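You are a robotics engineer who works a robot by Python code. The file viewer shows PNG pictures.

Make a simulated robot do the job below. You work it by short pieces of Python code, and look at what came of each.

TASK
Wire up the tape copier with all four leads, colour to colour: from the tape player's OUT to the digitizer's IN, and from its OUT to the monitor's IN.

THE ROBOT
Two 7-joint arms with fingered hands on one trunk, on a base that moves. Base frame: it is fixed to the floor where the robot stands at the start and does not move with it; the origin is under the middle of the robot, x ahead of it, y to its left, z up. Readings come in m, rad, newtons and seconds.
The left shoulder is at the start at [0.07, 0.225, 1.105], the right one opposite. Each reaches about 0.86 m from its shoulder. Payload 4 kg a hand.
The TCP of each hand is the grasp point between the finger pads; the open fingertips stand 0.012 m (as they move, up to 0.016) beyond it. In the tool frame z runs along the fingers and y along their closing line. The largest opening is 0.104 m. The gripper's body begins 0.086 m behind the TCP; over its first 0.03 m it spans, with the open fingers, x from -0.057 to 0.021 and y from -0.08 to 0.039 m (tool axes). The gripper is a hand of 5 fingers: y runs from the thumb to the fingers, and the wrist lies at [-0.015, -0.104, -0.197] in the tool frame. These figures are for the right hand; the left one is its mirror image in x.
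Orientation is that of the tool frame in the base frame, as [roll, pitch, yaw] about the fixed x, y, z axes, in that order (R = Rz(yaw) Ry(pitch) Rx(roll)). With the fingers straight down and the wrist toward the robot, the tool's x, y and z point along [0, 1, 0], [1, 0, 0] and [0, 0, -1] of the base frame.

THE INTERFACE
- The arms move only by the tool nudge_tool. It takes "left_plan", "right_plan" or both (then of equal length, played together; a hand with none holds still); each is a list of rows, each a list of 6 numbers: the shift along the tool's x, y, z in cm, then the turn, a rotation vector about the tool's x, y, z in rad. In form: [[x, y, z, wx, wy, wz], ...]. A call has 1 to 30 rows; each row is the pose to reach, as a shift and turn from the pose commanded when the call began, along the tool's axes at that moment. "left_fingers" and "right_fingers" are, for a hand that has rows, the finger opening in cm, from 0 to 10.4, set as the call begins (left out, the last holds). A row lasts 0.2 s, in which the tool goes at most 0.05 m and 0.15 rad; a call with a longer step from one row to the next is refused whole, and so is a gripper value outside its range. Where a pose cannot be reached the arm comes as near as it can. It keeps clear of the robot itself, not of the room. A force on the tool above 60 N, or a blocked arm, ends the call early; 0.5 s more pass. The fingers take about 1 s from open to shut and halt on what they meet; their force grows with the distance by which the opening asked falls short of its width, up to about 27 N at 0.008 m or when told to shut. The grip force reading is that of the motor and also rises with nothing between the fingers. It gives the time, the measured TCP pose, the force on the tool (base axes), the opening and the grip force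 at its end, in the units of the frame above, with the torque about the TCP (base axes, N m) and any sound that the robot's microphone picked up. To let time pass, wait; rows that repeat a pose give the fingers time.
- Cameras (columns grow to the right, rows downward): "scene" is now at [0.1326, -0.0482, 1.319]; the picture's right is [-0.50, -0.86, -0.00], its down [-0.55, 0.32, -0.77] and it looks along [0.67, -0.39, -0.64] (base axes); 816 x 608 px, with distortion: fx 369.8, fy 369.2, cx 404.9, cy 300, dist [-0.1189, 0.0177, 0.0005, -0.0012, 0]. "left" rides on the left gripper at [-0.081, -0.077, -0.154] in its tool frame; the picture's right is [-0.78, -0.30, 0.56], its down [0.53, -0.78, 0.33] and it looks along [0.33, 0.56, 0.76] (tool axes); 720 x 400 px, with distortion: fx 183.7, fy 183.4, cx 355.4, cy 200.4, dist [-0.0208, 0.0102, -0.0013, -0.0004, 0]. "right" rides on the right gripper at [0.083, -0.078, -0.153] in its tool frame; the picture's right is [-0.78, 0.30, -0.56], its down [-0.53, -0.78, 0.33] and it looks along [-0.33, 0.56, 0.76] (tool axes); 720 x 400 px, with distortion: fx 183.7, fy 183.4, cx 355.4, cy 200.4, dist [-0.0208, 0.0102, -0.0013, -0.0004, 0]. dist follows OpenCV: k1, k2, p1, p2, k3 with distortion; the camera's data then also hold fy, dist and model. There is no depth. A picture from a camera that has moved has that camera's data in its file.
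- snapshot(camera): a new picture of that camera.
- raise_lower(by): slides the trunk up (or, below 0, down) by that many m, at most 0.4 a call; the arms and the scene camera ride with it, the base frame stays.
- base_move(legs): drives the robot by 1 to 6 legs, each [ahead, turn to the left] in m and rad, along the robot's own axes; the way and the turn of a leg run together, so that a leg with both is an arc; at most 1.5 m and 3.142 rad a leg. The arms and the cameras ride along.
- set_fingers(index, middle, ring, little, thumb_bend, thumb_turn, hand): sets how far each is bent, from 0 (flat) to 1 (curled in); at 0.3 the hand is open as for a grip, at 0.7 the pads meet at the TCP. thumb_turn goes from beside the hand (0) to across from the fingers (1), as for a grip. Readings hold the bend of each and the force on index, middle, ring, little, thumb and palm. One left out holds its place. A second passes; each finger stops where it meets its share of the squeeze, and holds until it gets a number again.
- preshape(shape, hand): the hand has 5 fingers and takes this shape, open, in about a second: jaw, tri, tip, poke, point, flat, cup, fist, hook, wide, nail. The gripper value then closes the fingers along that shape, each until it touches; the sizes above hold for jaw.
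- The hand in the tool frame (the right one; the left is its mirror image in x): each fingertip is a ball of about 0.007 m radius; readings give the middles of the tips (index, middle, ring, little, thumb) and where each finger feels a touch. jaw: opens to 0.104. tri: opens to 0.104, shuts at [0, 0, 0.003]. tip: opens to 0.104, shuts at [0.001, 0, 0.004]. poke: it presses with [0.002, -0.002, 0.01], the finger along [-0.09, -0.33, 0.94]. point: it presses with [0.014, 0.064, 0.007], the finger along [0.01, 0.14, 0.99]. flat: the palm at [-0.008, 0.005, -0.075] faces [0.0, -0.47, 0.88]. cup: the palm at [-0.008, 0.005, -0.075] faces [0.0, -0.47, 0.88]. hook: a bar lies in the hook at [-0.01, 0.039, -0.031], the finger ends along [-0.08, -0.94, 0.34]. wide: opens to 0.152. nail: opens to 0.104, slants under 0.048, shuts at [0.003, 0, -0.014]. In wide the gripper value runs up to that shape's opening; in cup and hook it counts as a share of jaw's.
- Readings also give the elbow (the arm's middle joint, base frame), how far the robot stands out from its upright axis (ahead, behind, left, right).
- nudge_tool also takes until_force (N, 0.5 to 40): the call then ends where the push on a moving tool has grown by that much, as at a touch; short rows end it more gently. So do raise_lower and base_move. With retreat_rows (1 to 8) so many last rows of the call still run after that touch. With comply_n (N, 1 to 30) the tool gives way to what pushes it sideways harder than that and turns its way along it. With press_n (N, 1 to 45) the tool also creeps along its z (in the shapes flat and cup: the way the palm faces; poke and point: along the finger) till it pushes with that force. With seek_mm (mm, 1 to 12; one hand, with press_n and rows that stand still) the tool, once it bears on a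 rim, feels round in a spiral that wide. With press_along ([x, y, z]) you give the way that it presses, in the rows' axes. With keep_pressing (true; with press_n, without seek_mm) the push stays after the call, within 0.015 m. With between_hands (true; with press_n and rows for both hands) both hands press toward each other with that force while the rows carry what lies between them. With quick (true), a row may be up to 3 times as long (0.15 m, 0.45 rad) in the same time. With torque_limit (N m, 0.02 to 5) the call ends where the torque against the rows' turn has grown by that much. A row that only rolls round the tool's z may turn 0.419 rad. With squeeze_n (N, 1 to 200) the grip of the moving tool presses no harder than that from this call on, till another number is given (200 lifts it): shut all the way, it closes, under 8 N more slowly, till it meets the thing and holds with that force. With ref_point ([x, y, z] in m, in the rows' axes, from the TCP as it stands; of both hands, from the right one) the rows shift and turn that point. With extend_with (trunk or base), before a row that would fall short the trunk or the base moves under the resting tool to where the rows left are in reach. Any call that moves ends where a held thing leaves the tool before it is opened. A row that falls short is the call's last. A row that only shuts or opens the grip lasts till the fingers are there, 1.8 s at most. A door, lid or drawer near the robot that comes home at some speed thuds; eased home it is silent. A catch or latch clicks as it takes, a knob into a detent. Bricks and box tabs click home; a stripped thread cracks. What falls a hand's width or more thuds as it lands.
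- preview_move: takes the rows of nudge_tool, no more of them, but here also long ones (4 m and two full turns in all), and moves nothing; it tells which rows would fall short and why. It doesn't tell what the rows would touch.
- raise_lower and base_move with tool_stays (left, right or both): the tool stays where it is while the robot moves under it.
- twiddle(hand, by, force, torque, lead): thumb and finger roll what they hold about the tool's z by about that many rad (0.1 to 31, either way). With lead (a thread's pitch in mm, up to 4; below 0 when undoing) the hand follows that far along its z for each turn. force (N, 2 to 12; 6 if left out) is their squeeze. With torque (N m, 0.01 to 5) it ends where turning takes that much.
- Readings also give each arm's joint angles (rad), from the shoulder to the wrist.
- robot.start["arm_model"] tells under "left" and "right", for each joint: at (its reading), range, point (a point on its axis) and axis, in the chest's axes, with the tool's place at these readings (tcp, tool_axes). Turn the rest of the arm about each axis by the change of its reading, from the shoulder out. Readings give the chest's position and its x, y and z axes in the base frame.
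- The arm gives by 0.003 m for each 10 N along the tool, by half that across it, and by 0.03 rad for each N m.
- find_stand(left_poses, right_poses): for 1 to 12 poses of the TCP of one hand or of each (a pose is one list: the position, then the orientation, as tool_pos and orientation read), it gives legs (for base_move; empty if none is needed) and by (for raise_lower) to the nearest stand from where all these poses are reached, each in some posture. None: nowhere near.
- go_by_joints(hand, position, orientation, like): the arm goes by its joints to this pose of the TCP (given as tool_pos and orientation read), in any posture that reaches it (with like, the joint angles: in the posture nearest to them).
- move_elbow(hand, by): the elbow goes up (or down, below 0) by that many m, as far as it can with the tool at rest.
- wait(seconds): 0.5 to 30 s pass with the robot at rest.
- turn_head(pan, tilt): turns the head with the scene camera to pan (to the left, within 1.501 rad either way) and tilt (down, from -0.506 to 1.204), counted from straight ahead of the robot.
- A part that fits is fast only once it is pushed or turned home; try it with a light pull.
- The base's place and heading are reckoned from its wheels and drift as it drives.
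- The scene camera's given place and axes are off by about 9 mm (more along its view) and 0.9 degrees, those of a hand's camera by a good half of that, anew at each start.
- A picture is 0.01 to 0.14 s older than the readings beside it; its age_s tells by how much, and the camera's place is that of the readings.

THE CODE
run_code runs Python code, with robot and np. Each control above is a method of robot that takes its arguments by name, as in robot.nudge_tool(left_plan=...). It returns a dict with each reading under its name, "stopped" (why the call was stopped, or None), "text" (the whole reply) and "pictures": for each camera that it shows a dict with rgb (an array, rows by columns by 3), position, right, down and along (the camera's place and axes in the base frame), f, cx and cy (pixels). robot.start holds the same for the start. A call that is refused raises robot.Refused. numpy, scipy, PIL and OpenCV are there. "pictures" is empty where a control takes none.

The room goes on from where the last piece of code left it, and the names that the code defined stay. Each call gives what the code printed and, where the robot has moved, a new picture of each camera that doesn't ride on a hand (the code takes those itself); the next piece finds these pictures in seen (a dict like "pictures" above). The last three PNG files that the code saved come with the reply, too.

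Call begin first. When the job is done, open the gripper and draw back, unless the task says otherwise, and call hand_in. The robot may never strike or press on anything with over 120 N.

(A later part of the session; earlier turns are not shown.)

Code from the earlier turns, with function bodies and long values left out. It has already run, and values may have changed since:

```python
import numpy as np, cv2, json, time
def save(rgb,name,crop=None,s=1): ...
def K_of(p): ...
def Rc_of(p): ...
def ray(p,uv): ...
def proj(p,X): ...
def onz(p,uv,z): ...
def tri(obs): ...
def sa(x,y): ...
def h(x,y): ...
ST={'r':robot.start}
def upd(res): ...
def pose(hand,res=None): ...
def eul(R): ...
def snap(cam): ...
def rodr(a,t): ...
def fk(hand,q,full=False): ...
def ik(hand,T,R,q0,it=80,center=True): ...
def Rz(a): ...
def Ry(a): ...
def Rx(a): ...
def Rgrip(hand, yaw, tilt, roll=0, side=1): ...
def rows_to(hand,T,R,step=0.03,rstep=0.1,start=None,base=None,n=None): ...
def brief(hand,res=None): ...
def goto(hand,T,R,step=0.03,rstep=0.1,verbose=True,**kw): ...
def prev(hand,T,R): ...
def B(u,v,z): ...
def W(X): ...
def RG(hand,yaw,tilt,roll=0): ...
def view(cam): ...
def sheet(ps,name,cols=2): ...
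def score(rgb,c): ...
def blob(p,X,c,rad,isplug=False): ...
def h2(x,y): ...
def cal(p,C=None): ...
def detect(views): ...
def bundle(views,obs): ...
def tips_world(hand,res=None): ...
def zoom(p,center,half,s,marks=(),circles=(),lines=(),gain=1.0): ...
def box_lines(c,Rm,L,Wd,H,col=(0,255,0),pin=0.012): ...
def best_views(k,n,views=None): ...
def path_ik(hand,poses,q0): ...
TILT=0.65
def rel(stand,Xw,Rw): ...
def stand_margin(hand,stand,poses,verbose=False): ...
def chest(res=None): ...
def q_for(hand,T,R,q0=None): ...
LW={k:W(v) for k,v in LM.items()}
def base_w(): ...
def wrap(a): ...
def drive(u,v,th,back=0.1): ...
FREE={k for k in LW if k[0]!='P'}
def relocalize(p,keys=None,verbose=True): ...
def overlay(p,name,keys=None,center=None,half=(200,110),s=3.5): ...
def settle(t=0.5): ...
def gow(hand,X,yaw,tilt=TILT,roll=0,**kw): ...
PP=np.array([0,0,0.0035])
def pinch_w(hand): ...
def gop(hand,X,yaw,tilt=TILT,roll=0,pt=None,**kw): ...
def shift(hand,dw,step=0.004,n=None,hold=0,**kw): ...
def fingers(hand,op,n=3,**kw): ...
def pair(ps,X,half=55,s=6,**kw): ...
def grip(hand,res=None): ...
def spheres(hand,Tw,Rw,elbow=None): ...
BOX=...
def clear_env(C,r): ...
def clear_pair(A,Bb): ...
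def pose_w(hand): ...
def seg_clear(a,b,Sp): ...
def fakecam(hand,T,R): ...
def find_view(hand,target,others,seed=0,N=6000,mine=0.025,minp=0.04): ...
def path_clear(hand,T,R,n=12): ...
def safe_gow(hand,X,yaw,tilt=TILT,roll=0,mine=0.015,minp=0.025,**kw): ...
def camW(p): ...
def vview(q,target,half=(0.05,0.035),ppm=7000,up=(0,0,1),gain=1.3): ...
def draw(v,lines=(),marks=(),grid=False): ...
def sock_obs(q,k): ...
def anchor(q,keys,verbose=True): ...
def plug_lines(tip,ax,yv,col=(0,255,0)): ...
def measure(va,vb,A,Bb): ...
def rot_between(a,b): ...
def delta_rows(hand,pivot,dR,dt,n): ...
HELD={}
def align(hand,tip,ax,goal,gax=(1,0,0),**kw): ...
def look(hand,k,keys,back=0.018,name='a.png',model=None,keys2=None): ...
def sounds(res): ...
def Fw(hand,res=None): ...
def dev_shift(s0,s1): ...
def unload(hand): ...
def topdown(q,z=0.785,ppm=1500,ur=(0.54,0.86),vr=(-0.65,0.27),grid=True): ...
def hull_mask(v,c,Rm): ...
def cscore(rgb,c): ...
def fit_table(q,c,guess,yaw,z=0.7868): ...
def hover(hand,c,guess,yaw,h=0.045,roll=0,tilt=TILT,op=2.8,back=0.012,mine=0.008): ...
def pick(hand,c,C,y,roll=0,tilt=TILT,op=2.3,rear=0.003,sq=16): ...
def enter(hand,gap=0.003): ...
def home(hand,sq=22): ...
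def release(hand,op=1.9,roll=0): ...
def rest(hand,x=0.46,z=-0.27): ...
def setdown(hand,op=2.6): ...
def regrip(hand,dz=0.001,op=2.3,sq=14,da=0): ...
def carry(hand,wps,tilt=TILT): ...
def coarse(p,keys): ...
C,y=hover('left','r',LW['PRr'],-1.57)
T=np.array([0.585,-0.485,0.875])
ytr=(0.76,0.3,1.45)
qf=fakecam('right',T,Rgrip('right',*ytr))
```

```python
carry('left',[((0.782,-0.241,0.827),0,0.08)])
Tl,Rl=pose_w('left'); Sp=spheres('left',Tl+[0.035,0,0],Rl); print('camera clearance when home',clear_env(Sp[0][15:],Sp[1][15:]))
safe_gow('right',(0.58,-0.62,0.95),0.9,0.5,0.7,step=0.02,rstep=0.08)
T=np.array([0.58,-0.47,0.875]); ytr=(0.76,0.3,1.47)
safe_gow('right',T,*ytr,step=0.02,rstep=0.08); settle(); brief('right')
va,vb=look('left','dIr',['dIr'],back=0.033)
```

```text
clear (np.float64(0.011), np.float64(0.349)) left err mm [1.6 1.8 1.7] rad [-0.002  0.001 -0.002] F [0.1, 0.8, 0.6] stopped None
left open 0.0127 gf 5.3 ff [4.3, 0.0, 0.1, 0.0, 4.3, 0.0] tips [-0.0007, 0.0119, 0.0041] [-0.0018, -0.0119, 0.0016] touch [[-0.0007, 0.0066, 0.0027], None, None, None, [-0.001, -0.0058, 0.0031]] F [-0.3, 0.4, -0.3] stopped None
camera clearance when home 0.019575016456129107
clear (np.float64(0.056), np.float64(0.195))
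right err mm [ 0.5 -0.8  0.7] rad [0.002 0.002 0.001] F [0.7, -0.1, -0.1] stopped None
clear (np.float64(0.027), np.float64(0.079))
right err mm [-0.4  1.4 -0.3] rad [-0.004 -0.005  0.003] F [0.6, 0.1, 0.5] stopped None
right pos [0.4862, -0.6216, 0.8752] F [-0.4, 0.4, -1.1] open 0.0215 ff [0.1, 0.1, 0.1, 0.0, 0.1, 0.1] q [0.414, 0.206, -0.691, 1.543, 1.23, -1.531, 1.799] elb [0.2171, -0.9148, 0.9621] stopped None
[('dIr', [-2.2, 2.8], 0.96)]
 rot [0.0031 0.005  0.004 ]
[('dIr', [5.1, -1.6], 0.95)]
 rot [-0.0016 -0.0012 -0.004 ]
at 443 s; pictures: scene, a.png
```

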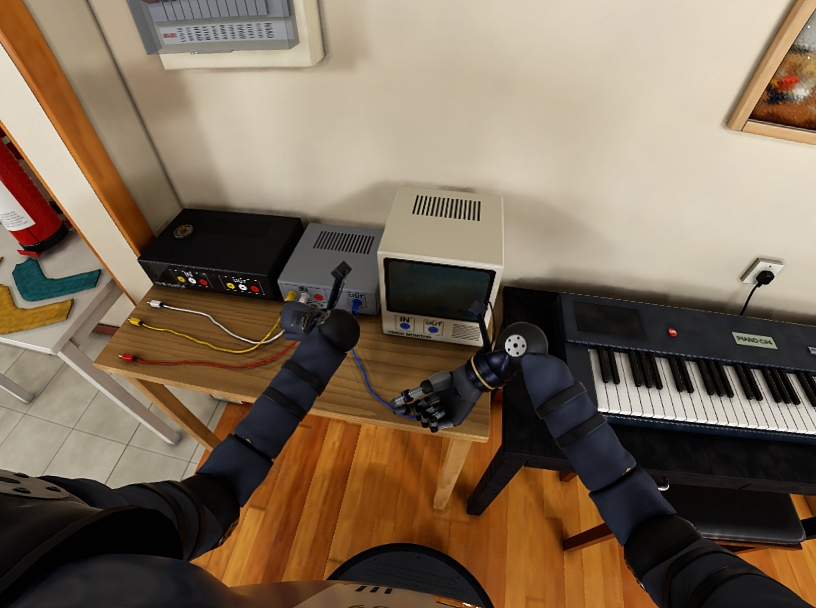

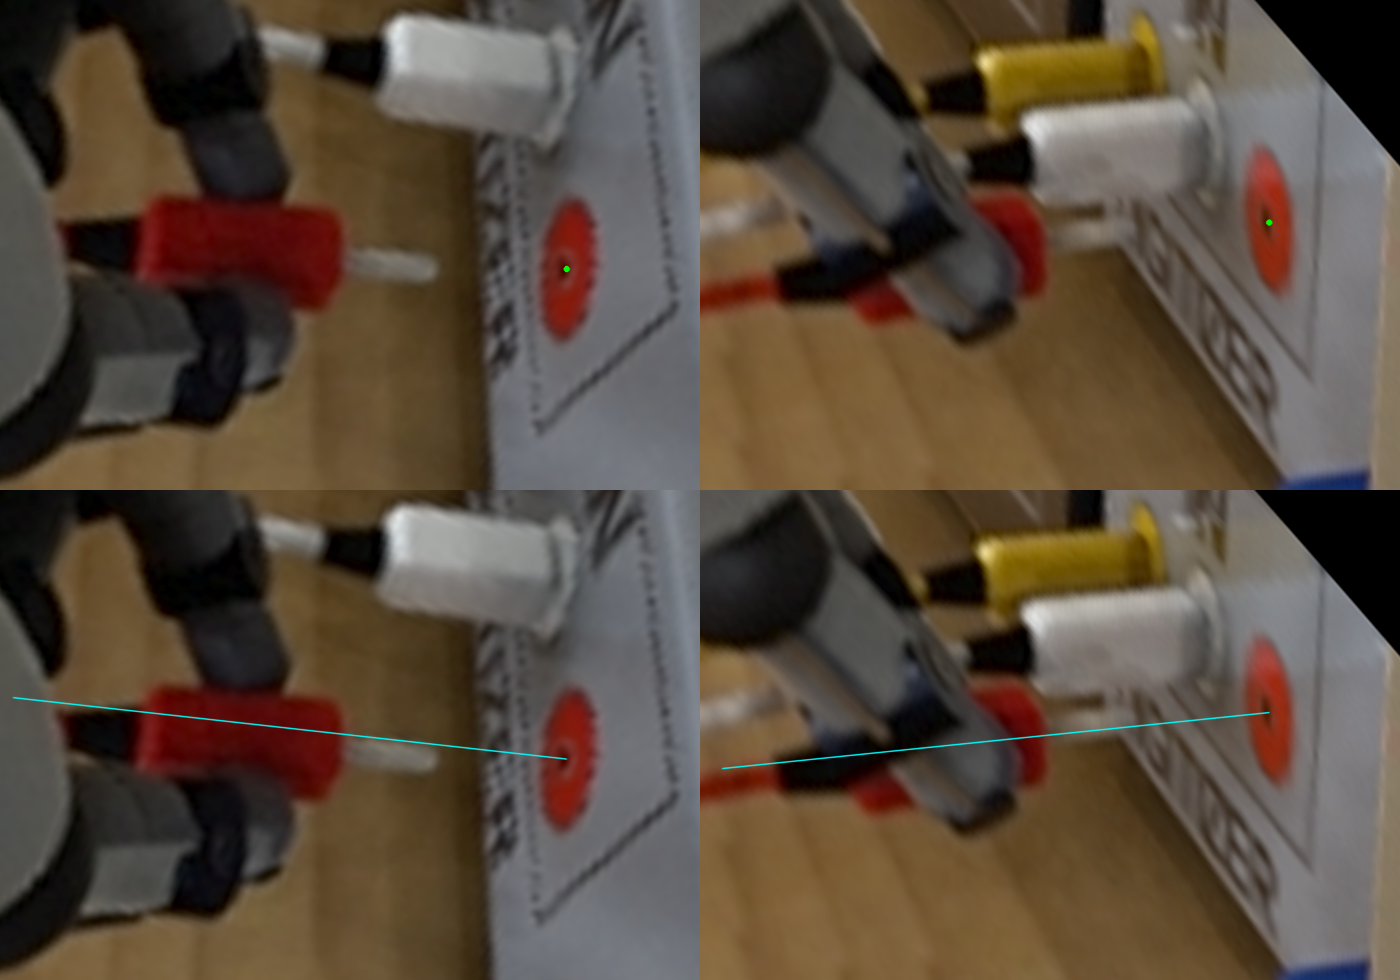

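```python
tip,ax=measure(va,vb,[(438,269),(345,262),(70,241)],[(432,225),(348,237),(78,286)])
print(tip-LW['dIr'])
align('left',tip,ax,LW['dIr']-[0.005,0,0],until_force=4); grip('left')
va,vb=look('left','dIr',['dIr'],back=0.025)
```

```text
[ 0.8107 -0.2437  0.8271] [array([-3.3, -0.6]), array([ 3.2, -0.7])]
[ 0.7978 -0.244   0.8267] [array([0.1, 0. ]), array([-0.1,  0. ])]
[ 0.7599 -0.2434  0.8231] [array([-2.9, -0.9]), array([3. , 0.1])]
len 0.05098421741750639
yaw -0.006 pitch 0.079
[-0.0215 -0.0042  0.0036]
left open 0.0123 gf 5.5 ff [4.1, 0.1, 0.1, 0.0, 4.2, 0.1] tips [-0.0007, 0.0119, 0.0041] [-0.0007, -0.0117, 0.0032] touch [[-0.002, 0.0069, 0.0033], None, None, None, [-0.0006, -0.0058, 0.0029]] F [0.2, 0.6, -0.1] stopped None
[('dIr', [-1.9, 2.7], 0.95)]
 rot [0.0026 0.0032 0.0023]
[('dIr', [5.0, -1.8], 0.93)]
 rot [-0.0008 -0.0014 -0.0039]
at 445 s; pictures: scene, a.png
```

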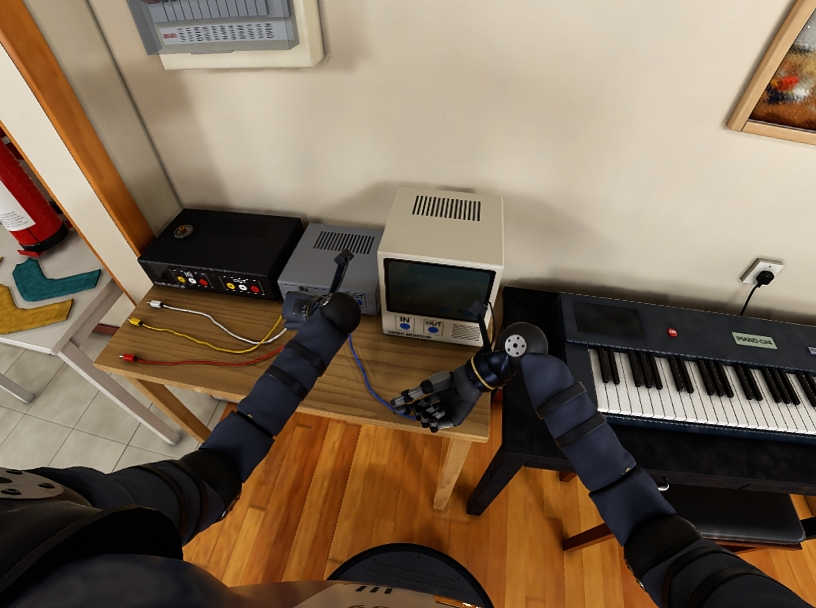

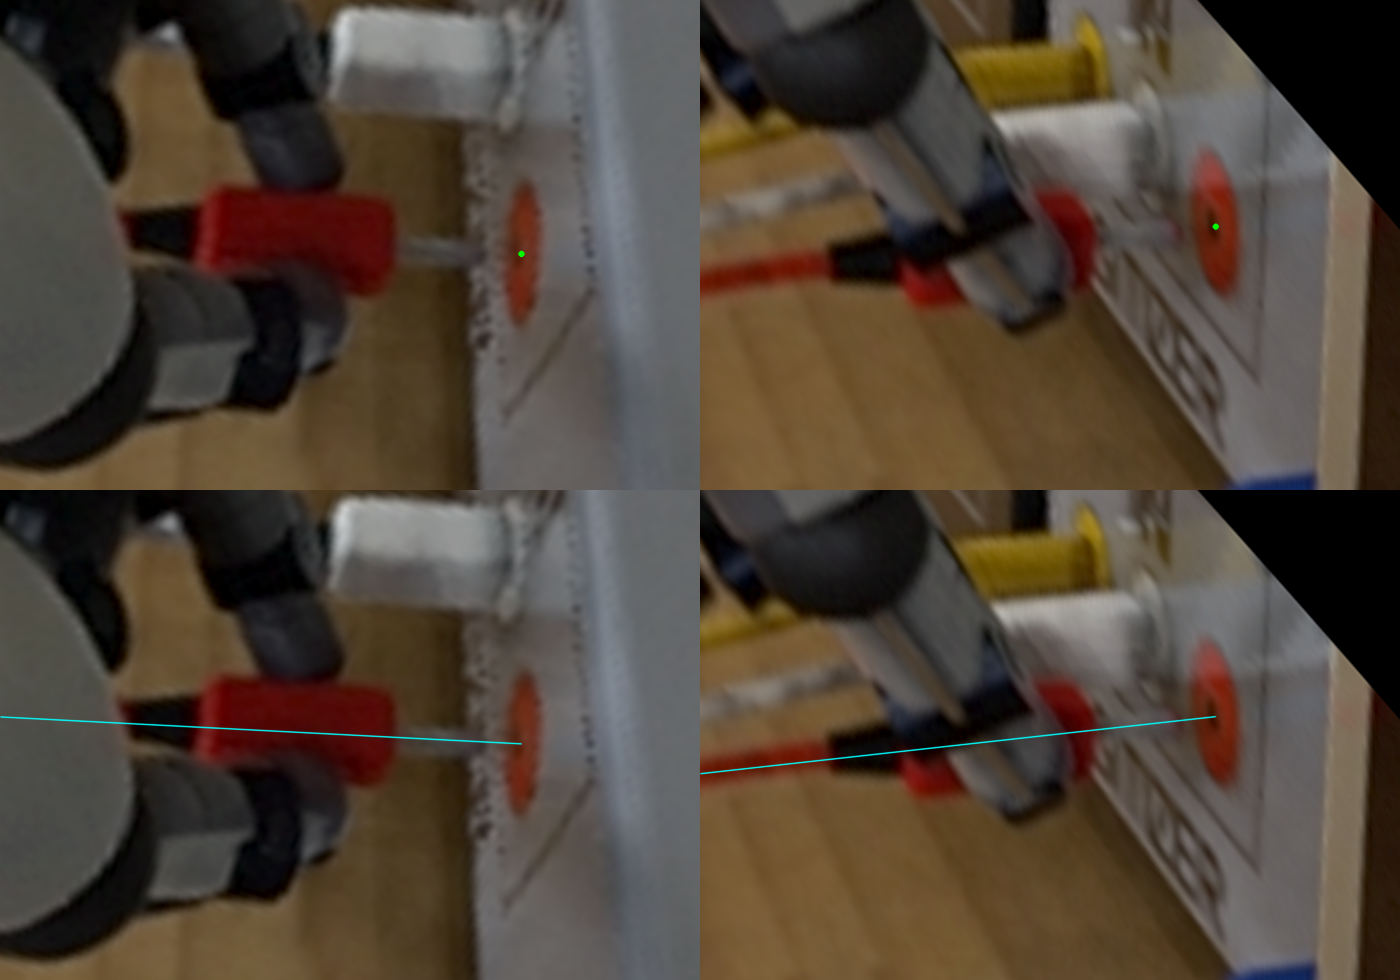

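```python
d=enter('left',gap=0.0045); grip('left')
va,vb=look('left','dIr',['dIr'],back=0.025)
```

```text
entered mm 5.9 [10.4  1.  -1.5] [-0.2 -0.1 -0.2] True []
left open 0.0116 gf 4.9 ff [4.4, 0.0, 0.0, 0.1, 4.1, 0.0] tips [-0.0007, 0.0119, 0.0041] [-0.0013, -0.0123, 0.0027] touch [[-0.001, 0.0069, 0.0041], None, None, None, [-0.0015, -0.0065, 0.0038]] F [0.4, 0.9, -0.2] stopped None
[('dIr', [-4.4, 7.5], 0.88)]
 rot [0.0031 0.0068 0.004 ]
[('dIr', [4.8, -2.1], 0.91)]
 rot [ 0.     -0.0017 -0.0037]
at 449 s; pictures: scene, a.png
```

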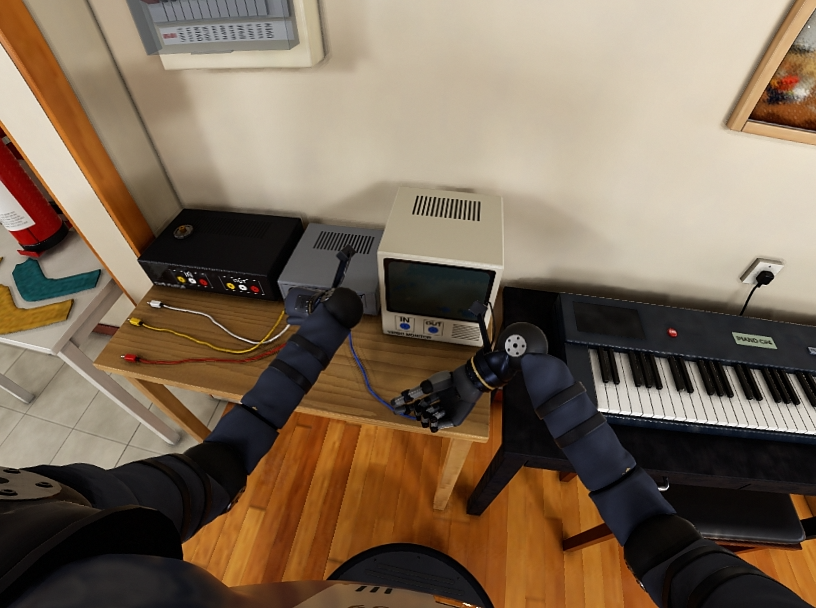

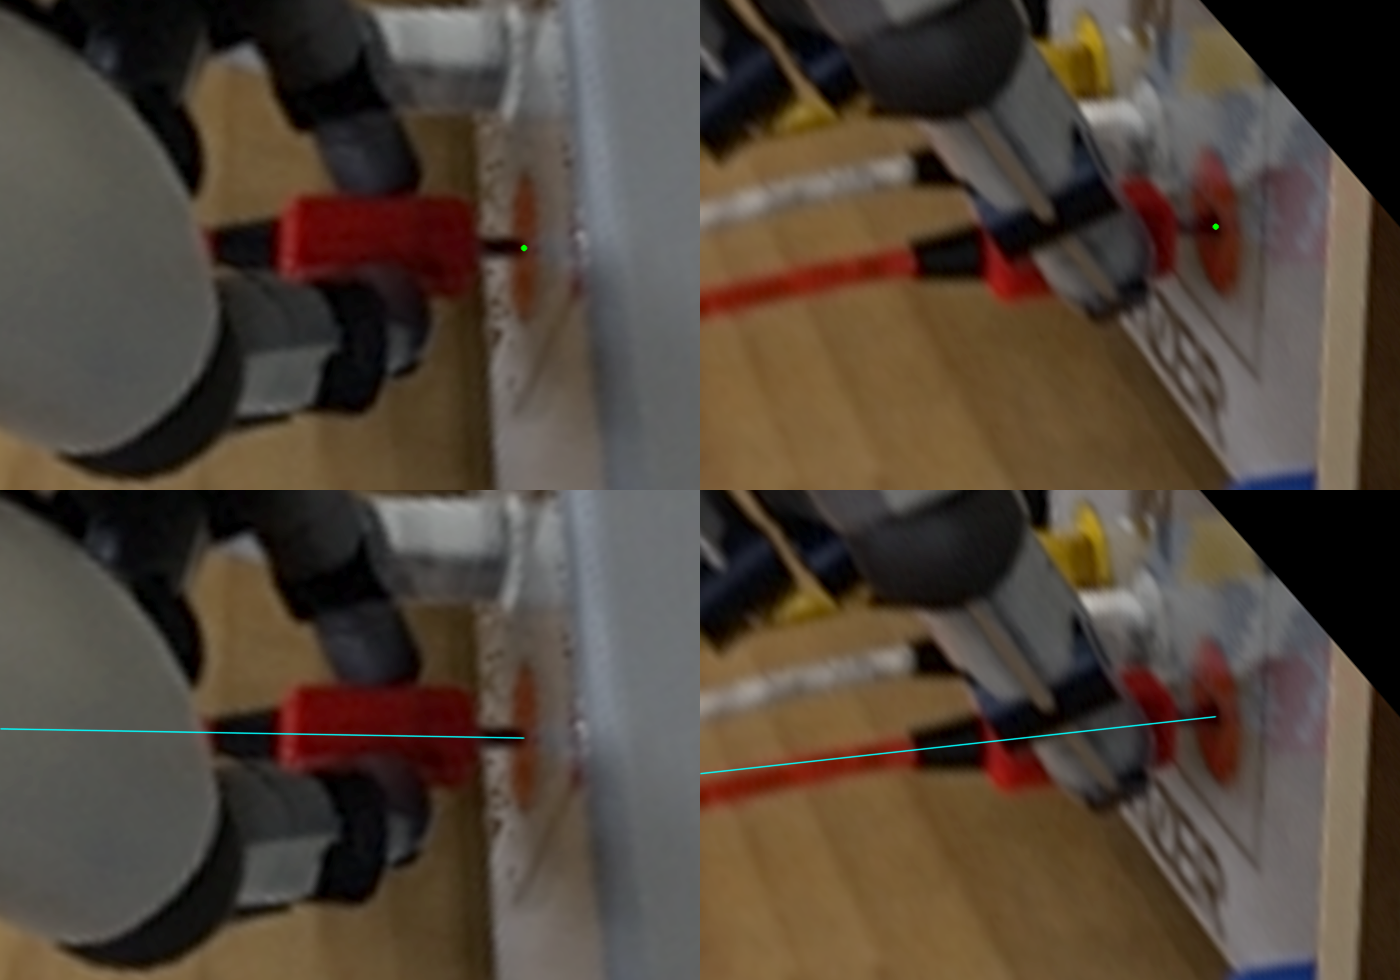

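```python
ST['gap']=0.0034
print(home('left',sq=21))
va,vb=look('left','dIr',['tOr'],back=0.025)
```

```text
left open 0.0117 gf 10.0 ff [7.8, 0.0, 0.1, 0.0, 7.1, 0.0] tips [-0.0007, 0.0119, 0.0041] [-0.0013, -0.0109, 0.0014] touch [[-0.0013, 0.0074, 0.0049], None, None, None, [-0.0005, -0.0061, 0.0015]] F [0.2, 0.3, -0.1] stopped None
[] depth 7.3 [-3.6  1.  -0.2] None
[] depth 9.5 [-6.5  0.2  0.2] None
[] depth 11.4 [-9.1  0.6  0.5] None
[] depth 12.1 [-10.3   1.5   1.6] None
['heard: snap'] depth 15.2 [-7.9  0.9  1.7] None
[] depth 14.4 [-11.3  -0.1   1.1] None
left open 0.0095 gf 21.2 ff [19.1, 0.0, 0.1, 0.0, 19.4, 0.0] tips [-0.0015, 0.0115, 0.0041] [-0.0008, -0.0097, 0.0021] touch [[-0.0009, 0.0069, 0.0027], None, None, None, [-0.0006, -0.0059, 0.0017]] F [-11.4, 2.6, 0.5] stopped None
True
no anchor
no anchor
at 457 s; pictures: scene, a.png
```

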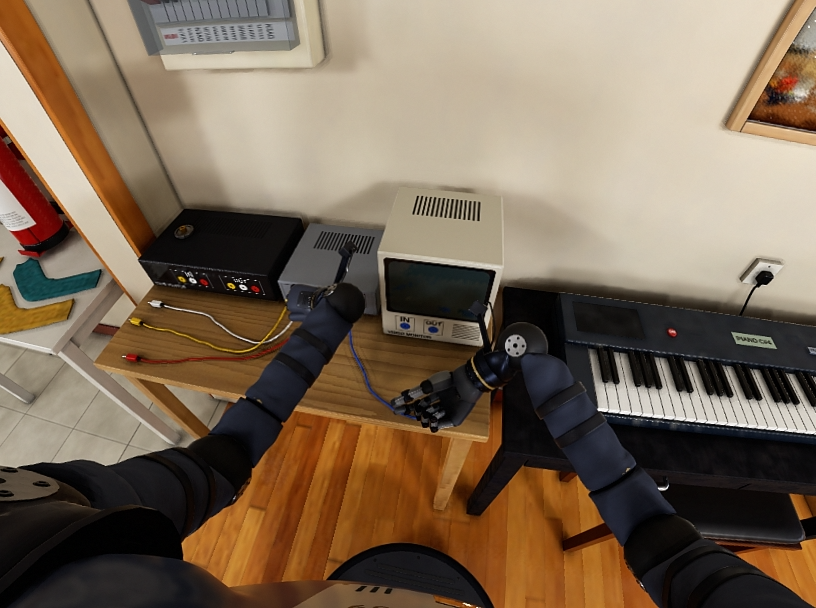

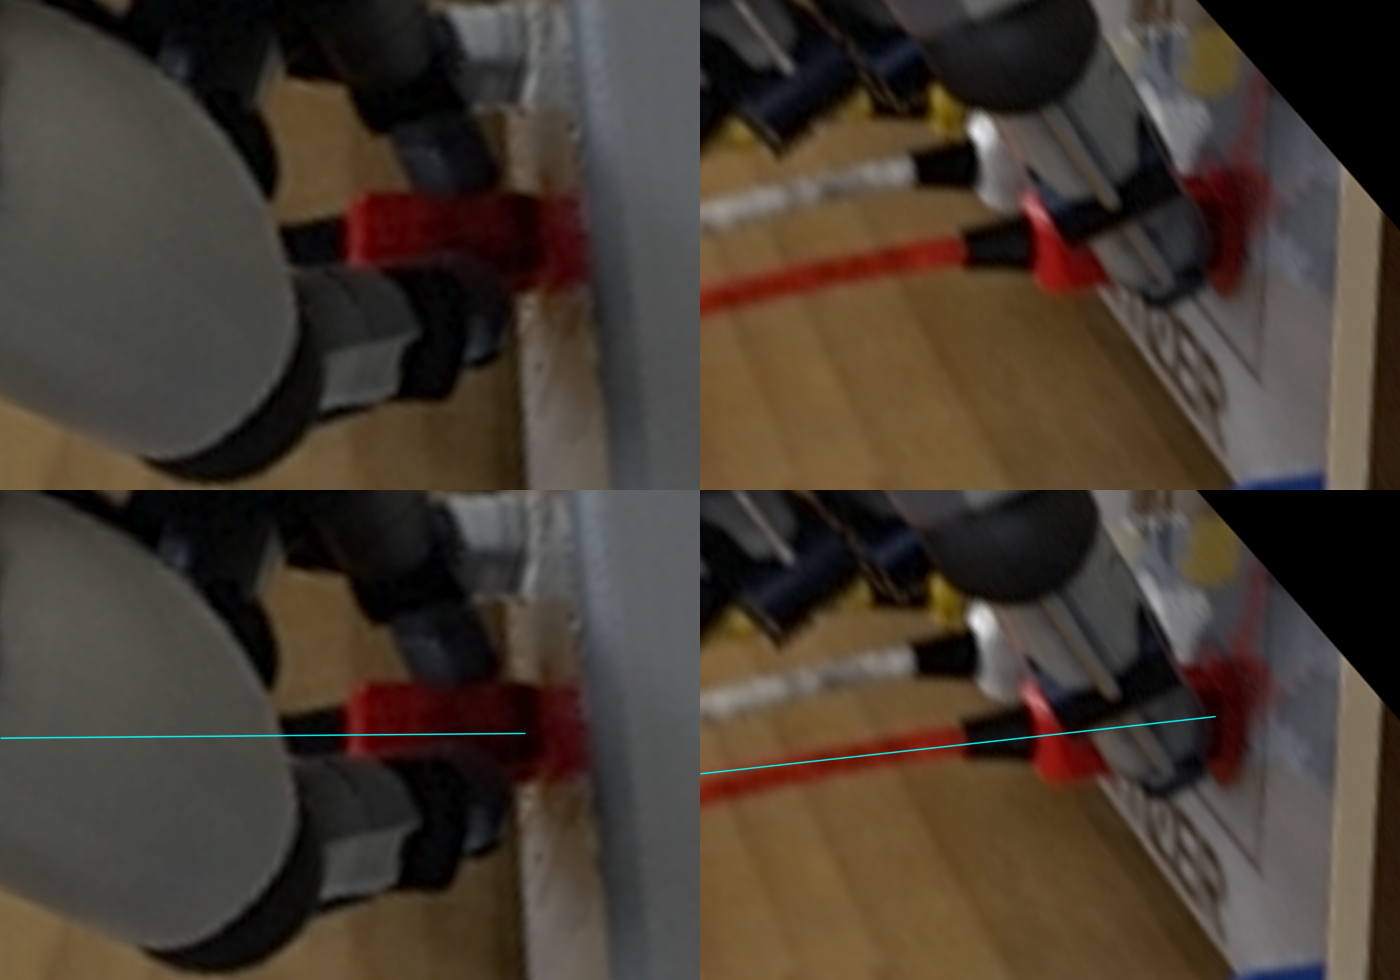

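```python
release('left',op=1.8,roll=0.08); FREE.discard('dIr')
va,vb=look('left','dIw',['tOr'],back=0.025,name='b.png')
safe_gow('right',(0.58,-0.62,0.95),0.9,0.5,0.7,step=0.02,rstep=0.08); rest('right'); rest('left')
upd(robot.turn_head(pan=-0.2,tilt=0.95)); settle(); s=view('scene'); q=camW(s)
save(topdown(q,vr=(-1.1,-0.2),ur=(0.45,0.86)),'a.png')
for st in[(0.17,-0.8,0,1.256),(0.17,-0.88,0,1.256),(0.17,-0.85,0.2,1.256)]:
    print(st); stand_margin('left',st,[((0.705,-0.638,0.787),-0.85,0),((0.76,-0.447,0.8235),0,0)],True)
```

```text
unload [-11.1   0.1   1. ]
unload [-4.1  0.5  0. ]
unload [-1.6 -0.5 -1.7]
unload [-2.  -0.3 -2.1]
unload [ 0.2  0.6 -0.2]
left open 0.0175 gf 0.0 ff [0.1, 0.1, 0.0, 0.0, 0.0, 0.1] tips [-0.0005, 0.0158, 0.0041] [-0.0005, -0.0166, 0.003] touch None F [0.7, 0.8, -0.2] stopped None
None []
None []
no anchor
no anchor
clear (np.float64(0.027), np.float64(0.127))
right err mm [-0.9  1.   0.2] rad [ 0.003 -0.002 -0.003] F [-0.2, 0.3, -0.3] stopped None
clear (np.float64(0.055), np.float64(0.215))
right err mm [ 0.5 -0.1 -0.7] rad [-0.004  0.004  0.003] F [0.5, 0.2, -0.5] stopped None
right pos [0.4585, -0.957, 0.9857] F [0.5, 0.2, -0.5] open 0.0215 ff [0.0, 0.0, 0.0, 0.1, 0.0, 0.0] q [-0.005, 1.211, -0.358, 2.388, 0.375, -1.0, 1.874] elb [0.0202, -1.1198, 1.1311] stopped None
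clear (np.float64(0.04), np.float64(0.363))
left err mm [-0.3  0.6 -0.7] rad [-0.002 -0.001  0.002] F [0.3, 0.0, -0.2] stopped None
left pos [0.6045, -0.4792, 0.9851] F [0.3, 0.0, -0.2] open 0.0176 ff [0.0, 0.0, 0.0, 0.0, 0.0, 0.0] q [-0.14, 0.782, -0.03, 2.384, 0.447, -1.203, 1.398] elb [0.2785, -0.1668, 1.0207] stopped None
(0.17, -0.8, 0, 1.256)
[ 0.705 -0.638  0.787] mg 0.68 err 0.000 [-0.02  0.28 -0.37  1.75 -0.21 -0.85  1.51] elb [ 0.25 -0.49  0.94]
[ 0.76  -0.447  0.824] mg 0.49 err 0.000 [ 0.18  0.08 -0.02  1.56 -0.62 -1.21  1.88] elb [ 0.32 -0.55  0.94]
(0.17, -0.88, 0, 1.256)
[ 0.705 -0.638  0.787] mg 0.77 err 0.000 [-0.07  0.39 -0.21  1.75  0.02 -0.76  1.35] elb [ 0.24 -0.53  0.95]
[ 0.76  -0.447  0.824] mg 0.56 err 0.000 [ 0.2   0.16  0.14  1.51 -0.5  -1.1   1.75] elb [ 0.32 -0.6   0.94]
(0.17, -0.85, 0.2, 1.256)
[ 0.705 -0.638  0.787] mg 0.68 err 0.000 [ 0.15  0.28 -0.51  1.61 -0.06 -0.79  1.4 ] elb [ 0.24 -0.52  0.94]
[ 0.76  -0.447  0.824] mg 0.49 err 0.000 [ 0.36  0.09 -0.2   1.36 -0.55 -1.14  1.89] elb [ 0.32 -0.56  0.95]
at 477 s; pictures: scene, b.png, a.png
```

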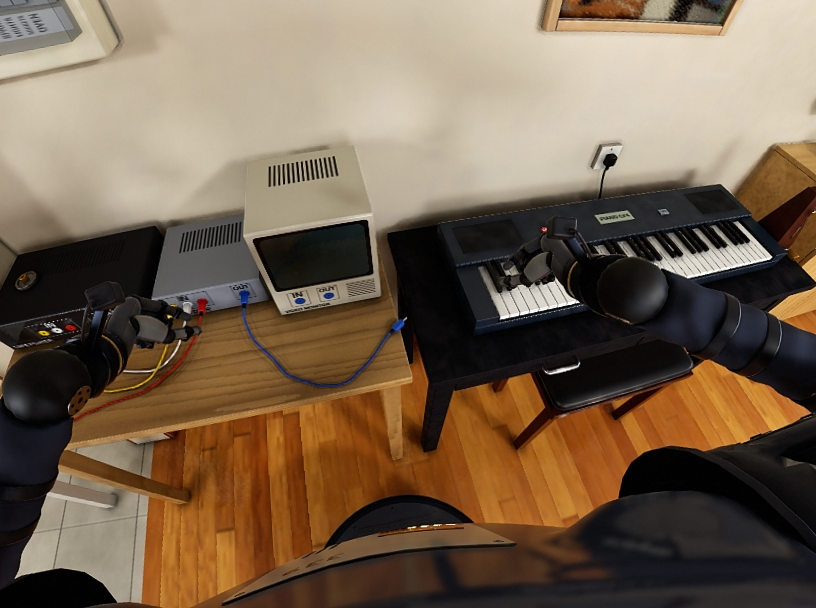

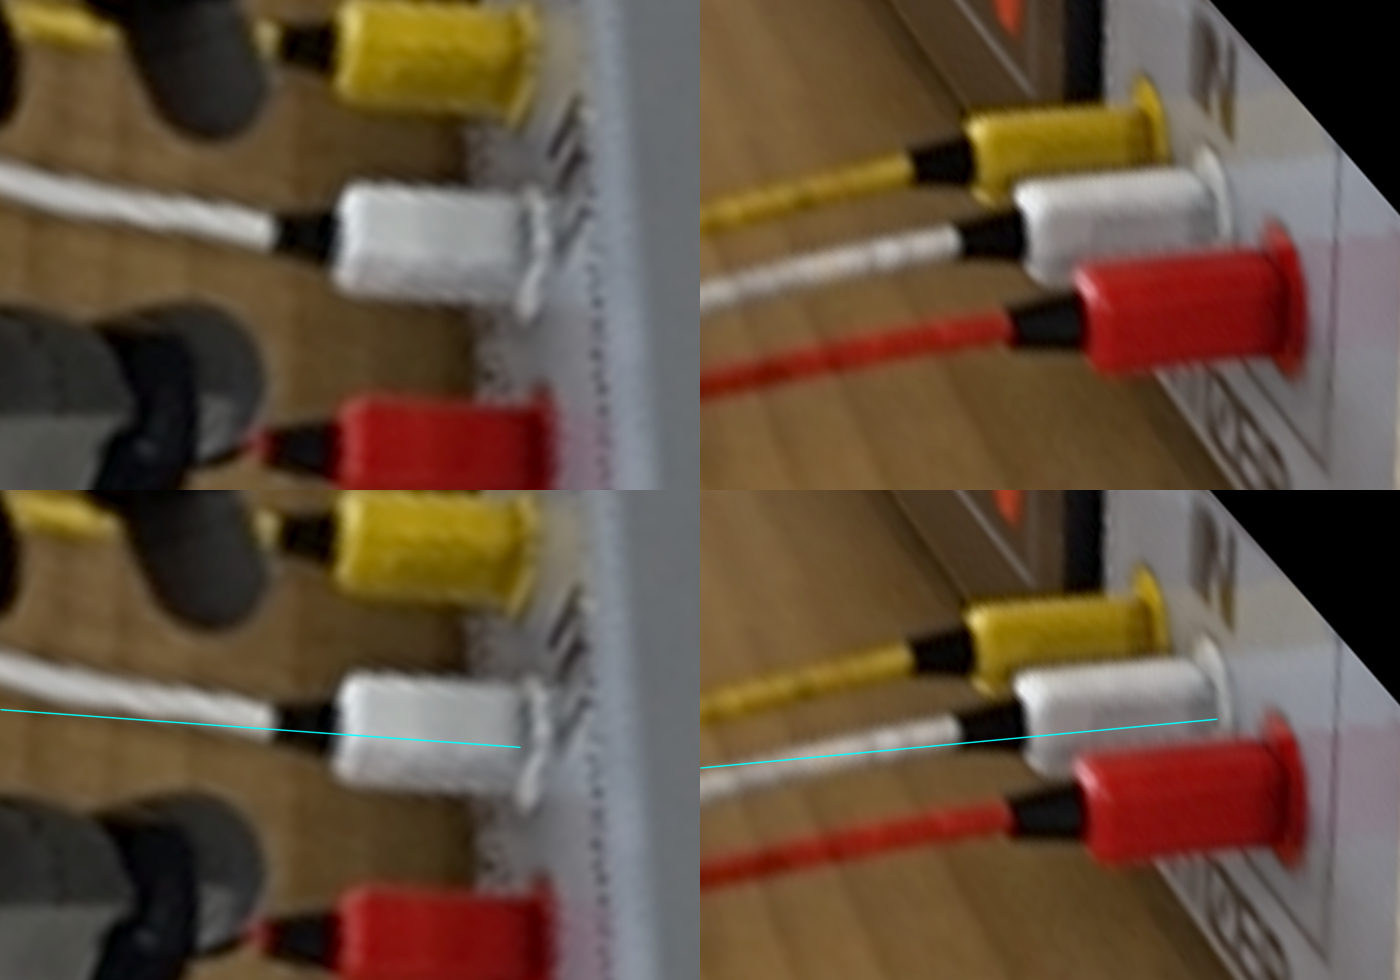

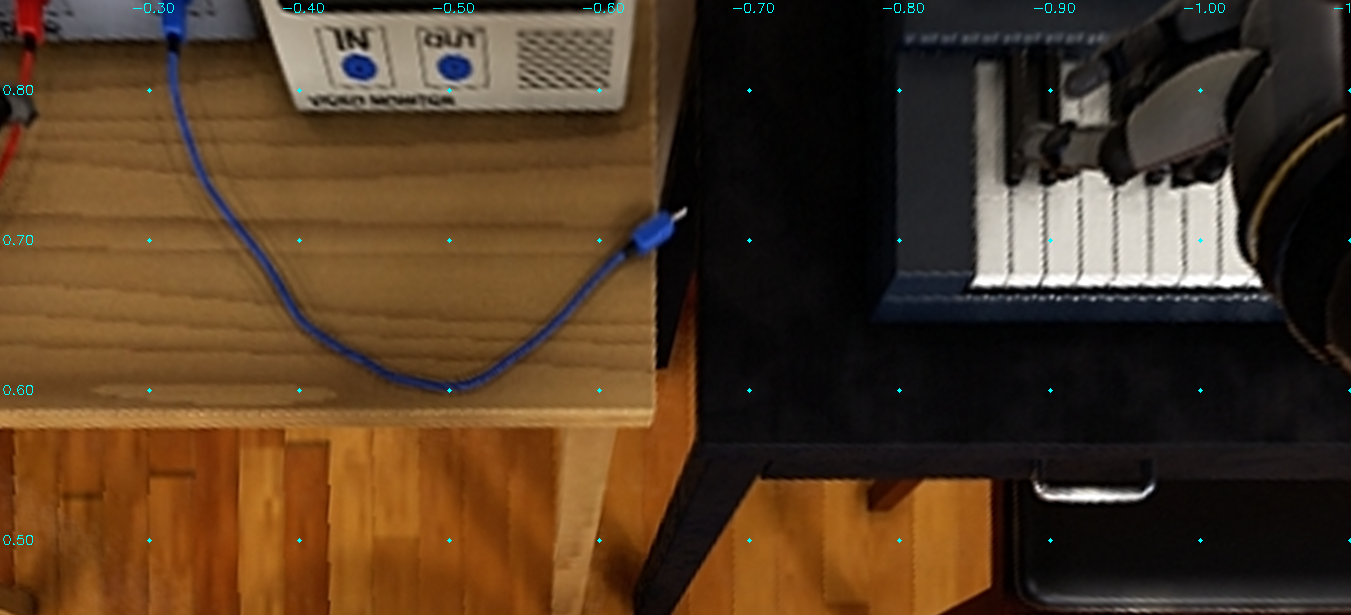

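```python
drive(0.17,-0.80,0,back=0.07)
upd(robot.turn_head(pan=0.3,tilt=0.85)); settle()
s=view('scene')
ks=['tIy','tIw','tIr','tOy','tOw','tOr','mIb','mOb']
overlay(s,'a.png',keys=ks,center=B(0.75,-0.3,0.8))
```

```text
[[-0.09, 0.0], [0.0, -1.538], [0.265, 0.0], [0.0, 1.571], [0.07, 0.0]] None [ 0.171 -0.808 -0.055]
at 491 s; pictures: scene, a.png
```

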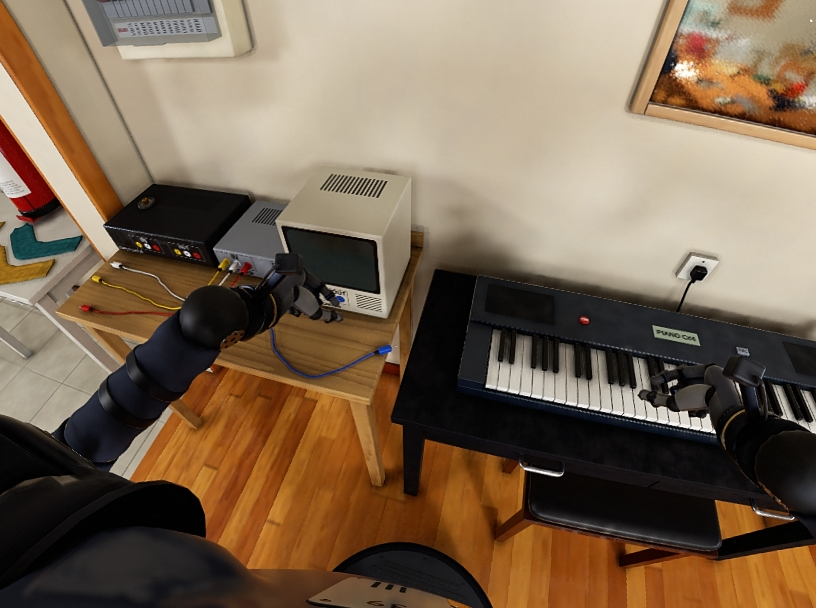

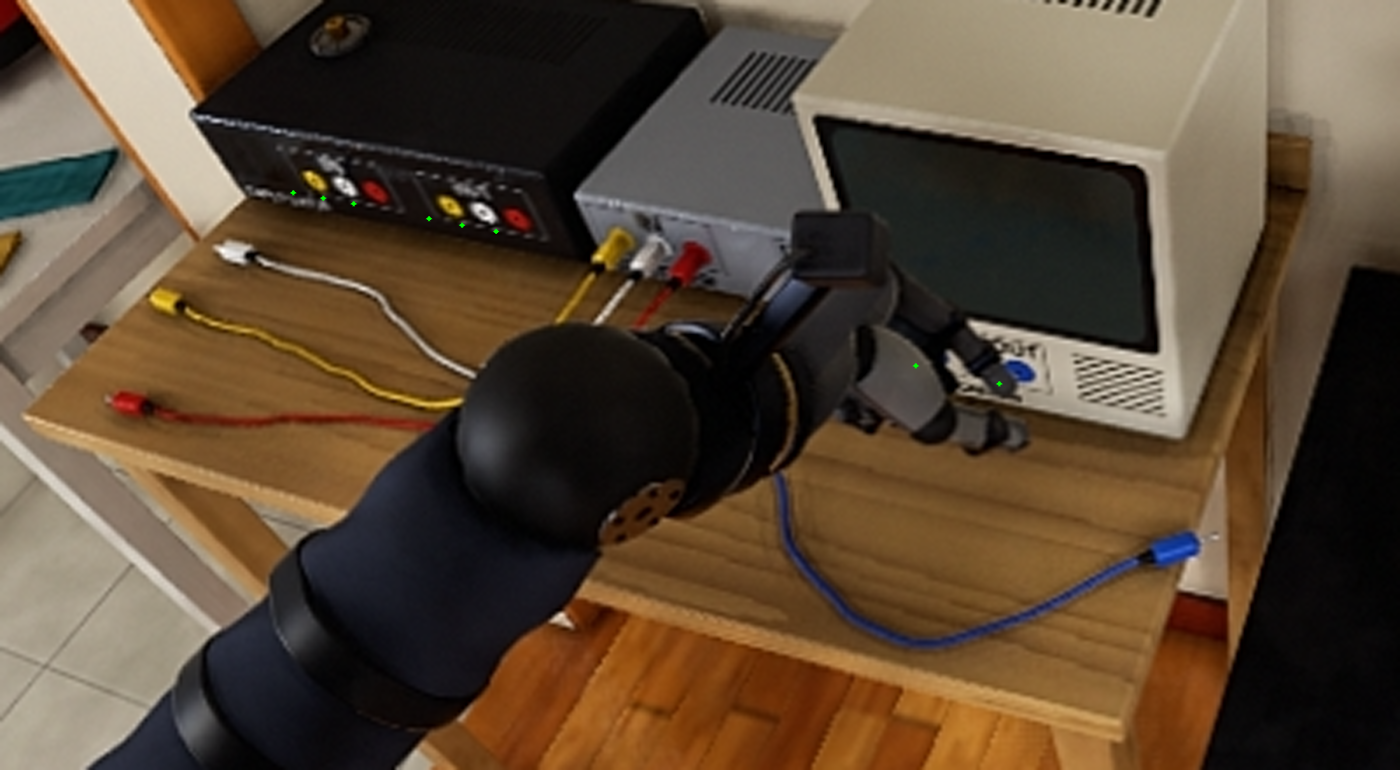

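```python
coarse(s,['tIy','tIr','tOy','tOr','mOb']); relocalize(s,keys=['tIy','tIw','tIr','tOy','tOw','tOr'])
safe_gow('left',(0.60,-0.66,0.95),-0.9,step=0.02); settle()
s=view('scene'); relocalize(s,keys=ks); print(np.round(base_w(),3))
C,y=hover('left','b',(0.706,-0.637),-0.95); brief('left')
s=view('scene'); C2,y2,im2=fit_table(camW(s),'b',C,y); save(im2,'b.png')
```

```text
coarse [ 3.411  0.014 -0.01 ]
6 shift [-0.5 -2.2  0. ] yaw -0.2608 res 0.1 0.4
6 shift [0. 0. 0.] yaw -0.2608 res 0.1 0.4
6 shift [0. 0. 0.] yaw -0.2608 res 0.1 0.4
clear (np.float64(0.057), np.float64(0.293))
left err mm [0.6 1.2 0.1] rad [0.005 0.006 0.001] F [0.1, 0.5, 0.1] stopped None
8 shift [-1.4  0.6  0. ] yaw -0.2683 res 0.12 0.41
8 shift [ 0. -0.  0.] yaw -0.2683 res 0.12 0.38
8 shift [-0.  0.  0.] yaw -0.2683 res 0.12 0.38
[ 0.162 -0.803 -0.048]
clear (np.float64(0.01), np.float64(0.292))
left err mm [-0.2 -0.4 -0.5] rad [ 0.002 -0.002 -0.003] F [-0.3, 0.0, 0.7] stopped None
plug [ 0.7034 -0.6356  0.7868] yaw -0.935 fill 0.89
left pos [0.55, -0.811, 0.8354] F [0.0, -0.4, -0.2] open 0.0272 ff [0.0, 0.0, 0.0, 0.1, 0.0, 0.0] q [-0.072, 0.503, -0.365, 1.97, -0.031, -0.934, 1.527] elb [0.1888, -0.504, 0.9615] stopped None
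plug [ 0.7033 -0.6354  0.7868] yaw -0.982 fill 0.53
at 496 s; pictures: scene, a.png, b.png
```

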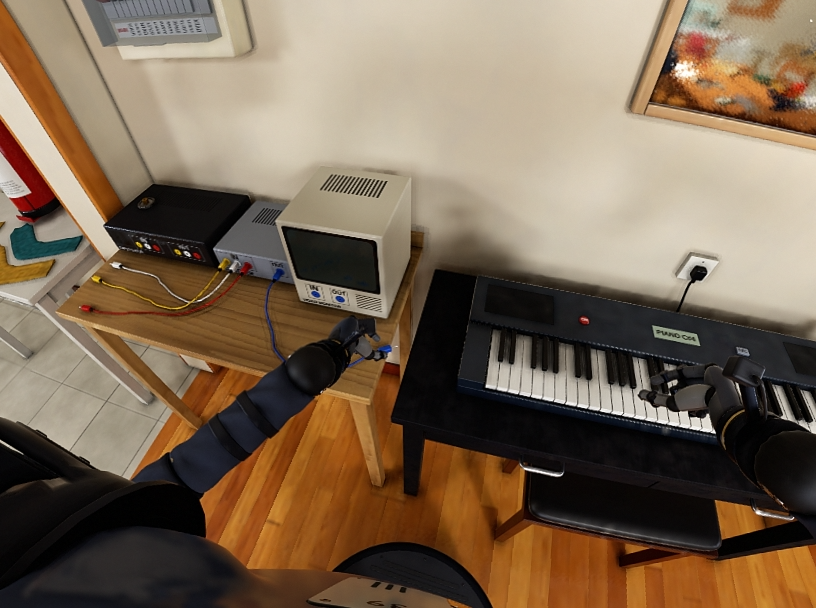

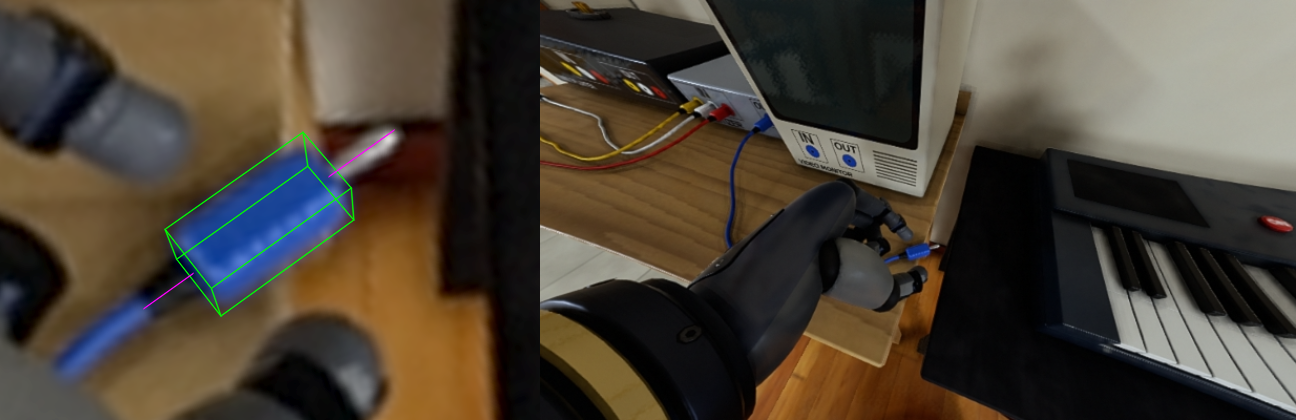

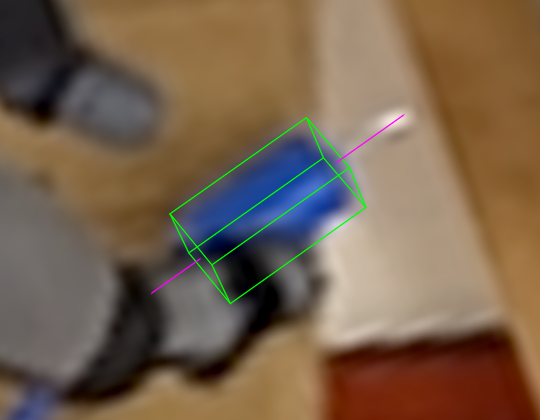

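```python
BOX[5]=((0.58,-1.9,0),(1.05,-0.68,0.75)); BOX.append(((0.66,-1.9,0),(1.05,-0.80,0.86)))
R=Rgrip('left',y,TILT); Sp=spheres('left',np.r_[C[:2],0.7905]-R@PP,R); print([round(clear_env(Sp[0][i:i+1],Sp[1][i:i+1]),3) for i in range(17)])
def pick2(hand,C,y,roll=0,tilt=TILT,op=2.5,rear=0.003,sq=12,lift=0.0015):
    fingers(hand,op,n=3)
    a=Rz(y)[:,0]; R=Rgrip(hand,y,tilt,roll); G=C-a*rear+R[:,1]*0.001; G[2]=0.806
    gop(hand,G+[0,0,0.008],y,tilt,roll,step=0.008,until_force=4,verbose=False); settle()
    gop(hand,G,y,tilt,roll,step=0.004,until_force=3,verbose=False); settle()
    e=G-pinch_w(hand)
    res=shift(hand,(e[0],e[1],-0.004),step=0.002,until_force=3)
    if not res['stopped']: res=shift(hand,(0,0,-0.016),step=0.002,until_force=2.5)
    settle(); print('touch at',pinch_w(hand),ST['r'].get(hand+'_touch'),ST['r'][hand+'_finger forces'],res['stopped'] is not None)
    shift(hand,(0,0,lift),hold=1); settle(); print(pinch_w(hand))
    p=view(hand); v=vview(camW(p),C,half=(0.045,0.035),ppm=6000,up=(1,0,0)); ST['pre']=draw(v,plug_lines(C+a*.028,a,Rz(y)[:,1])); save(ST['pre'],'a.png')
pick2('left',C,-0.95)
```

```text
[np.float64(0.0), np.float64(0.014), np.float64(0.03), np.float64(0.024), np.float64(0.041), np.float64(0.057), np.float64(0.045), np.float64(0.03), np.float64(0.028), np.float64(0.019), np.float64(0.016), np.float64(0.04), np.float64(0.062), np.float64(0.092), np.float64(0.112), np.float64(0.142), np.float64(0.156)]
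touch at [ 0.7026 -0.6328  0.7886] [[0.0055, 0.0198, 0.0112], None, None, None, None] [0.9, 0.0, 0.0, 0.1, 0.0, 0.0] True
[ 0.7032 -0.6322  0.7908]
at 505 s; pictures: scene, a.png
```

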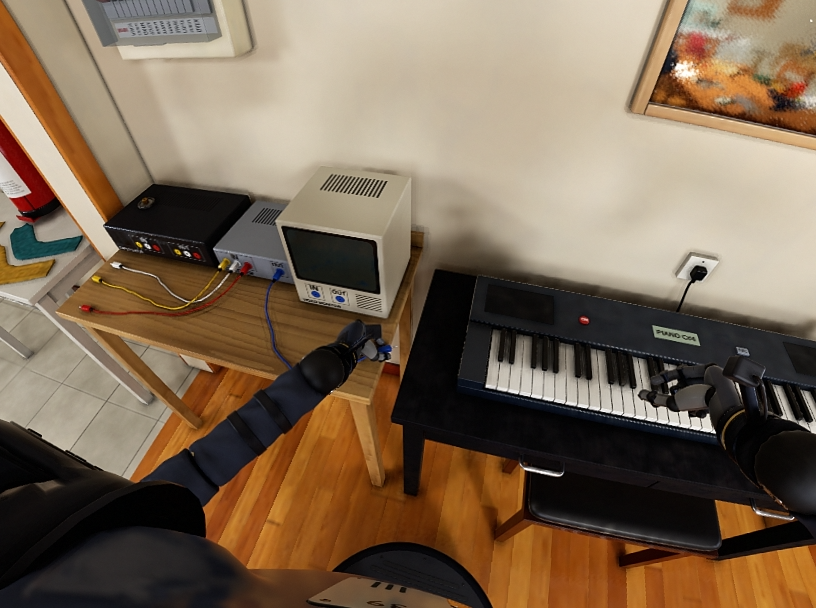

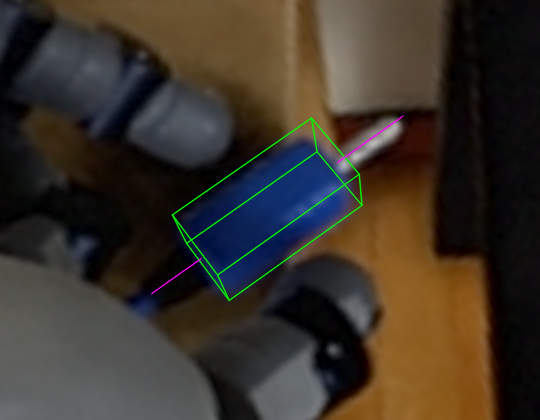

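```python
def close(hand,C,y,sq=9):
    fingers(hand,0,n=6,squeeze_n=sq); settle(); grip(hand)
    p=view(hand); v=vview(camW(p),C,half=(0.045,0.035),ppm=6000,up=(1,0,0)); a=Rz(y)[:,0]
    t,R=pose_w(hand); HELD[hand]=(R.T@(C+a*.028-t),R.T@a); save(np.hstack([ST['pre'],draw(v)]),'a.png')
shift('left',(-0.0005,0.0007,-0.0007),hold=1)
close('left',C,-0.95)
```

```text
left open 0.01 gf 9.4 ff [8.0, 0.0, 0.1, 0.1, 8.2, 0.0] tips [-0.0007, 0.0089, 0.0047] [0.0005, -0.0126, 0.0036] touch [[-0.0009, 0.005, 0.0036], None, None, None, [-0.0001, -0.0078, 0.0032]] F [-0.3, -0.6, 0.8] stopped None
at 509 s; pictures: scene, a.png
```

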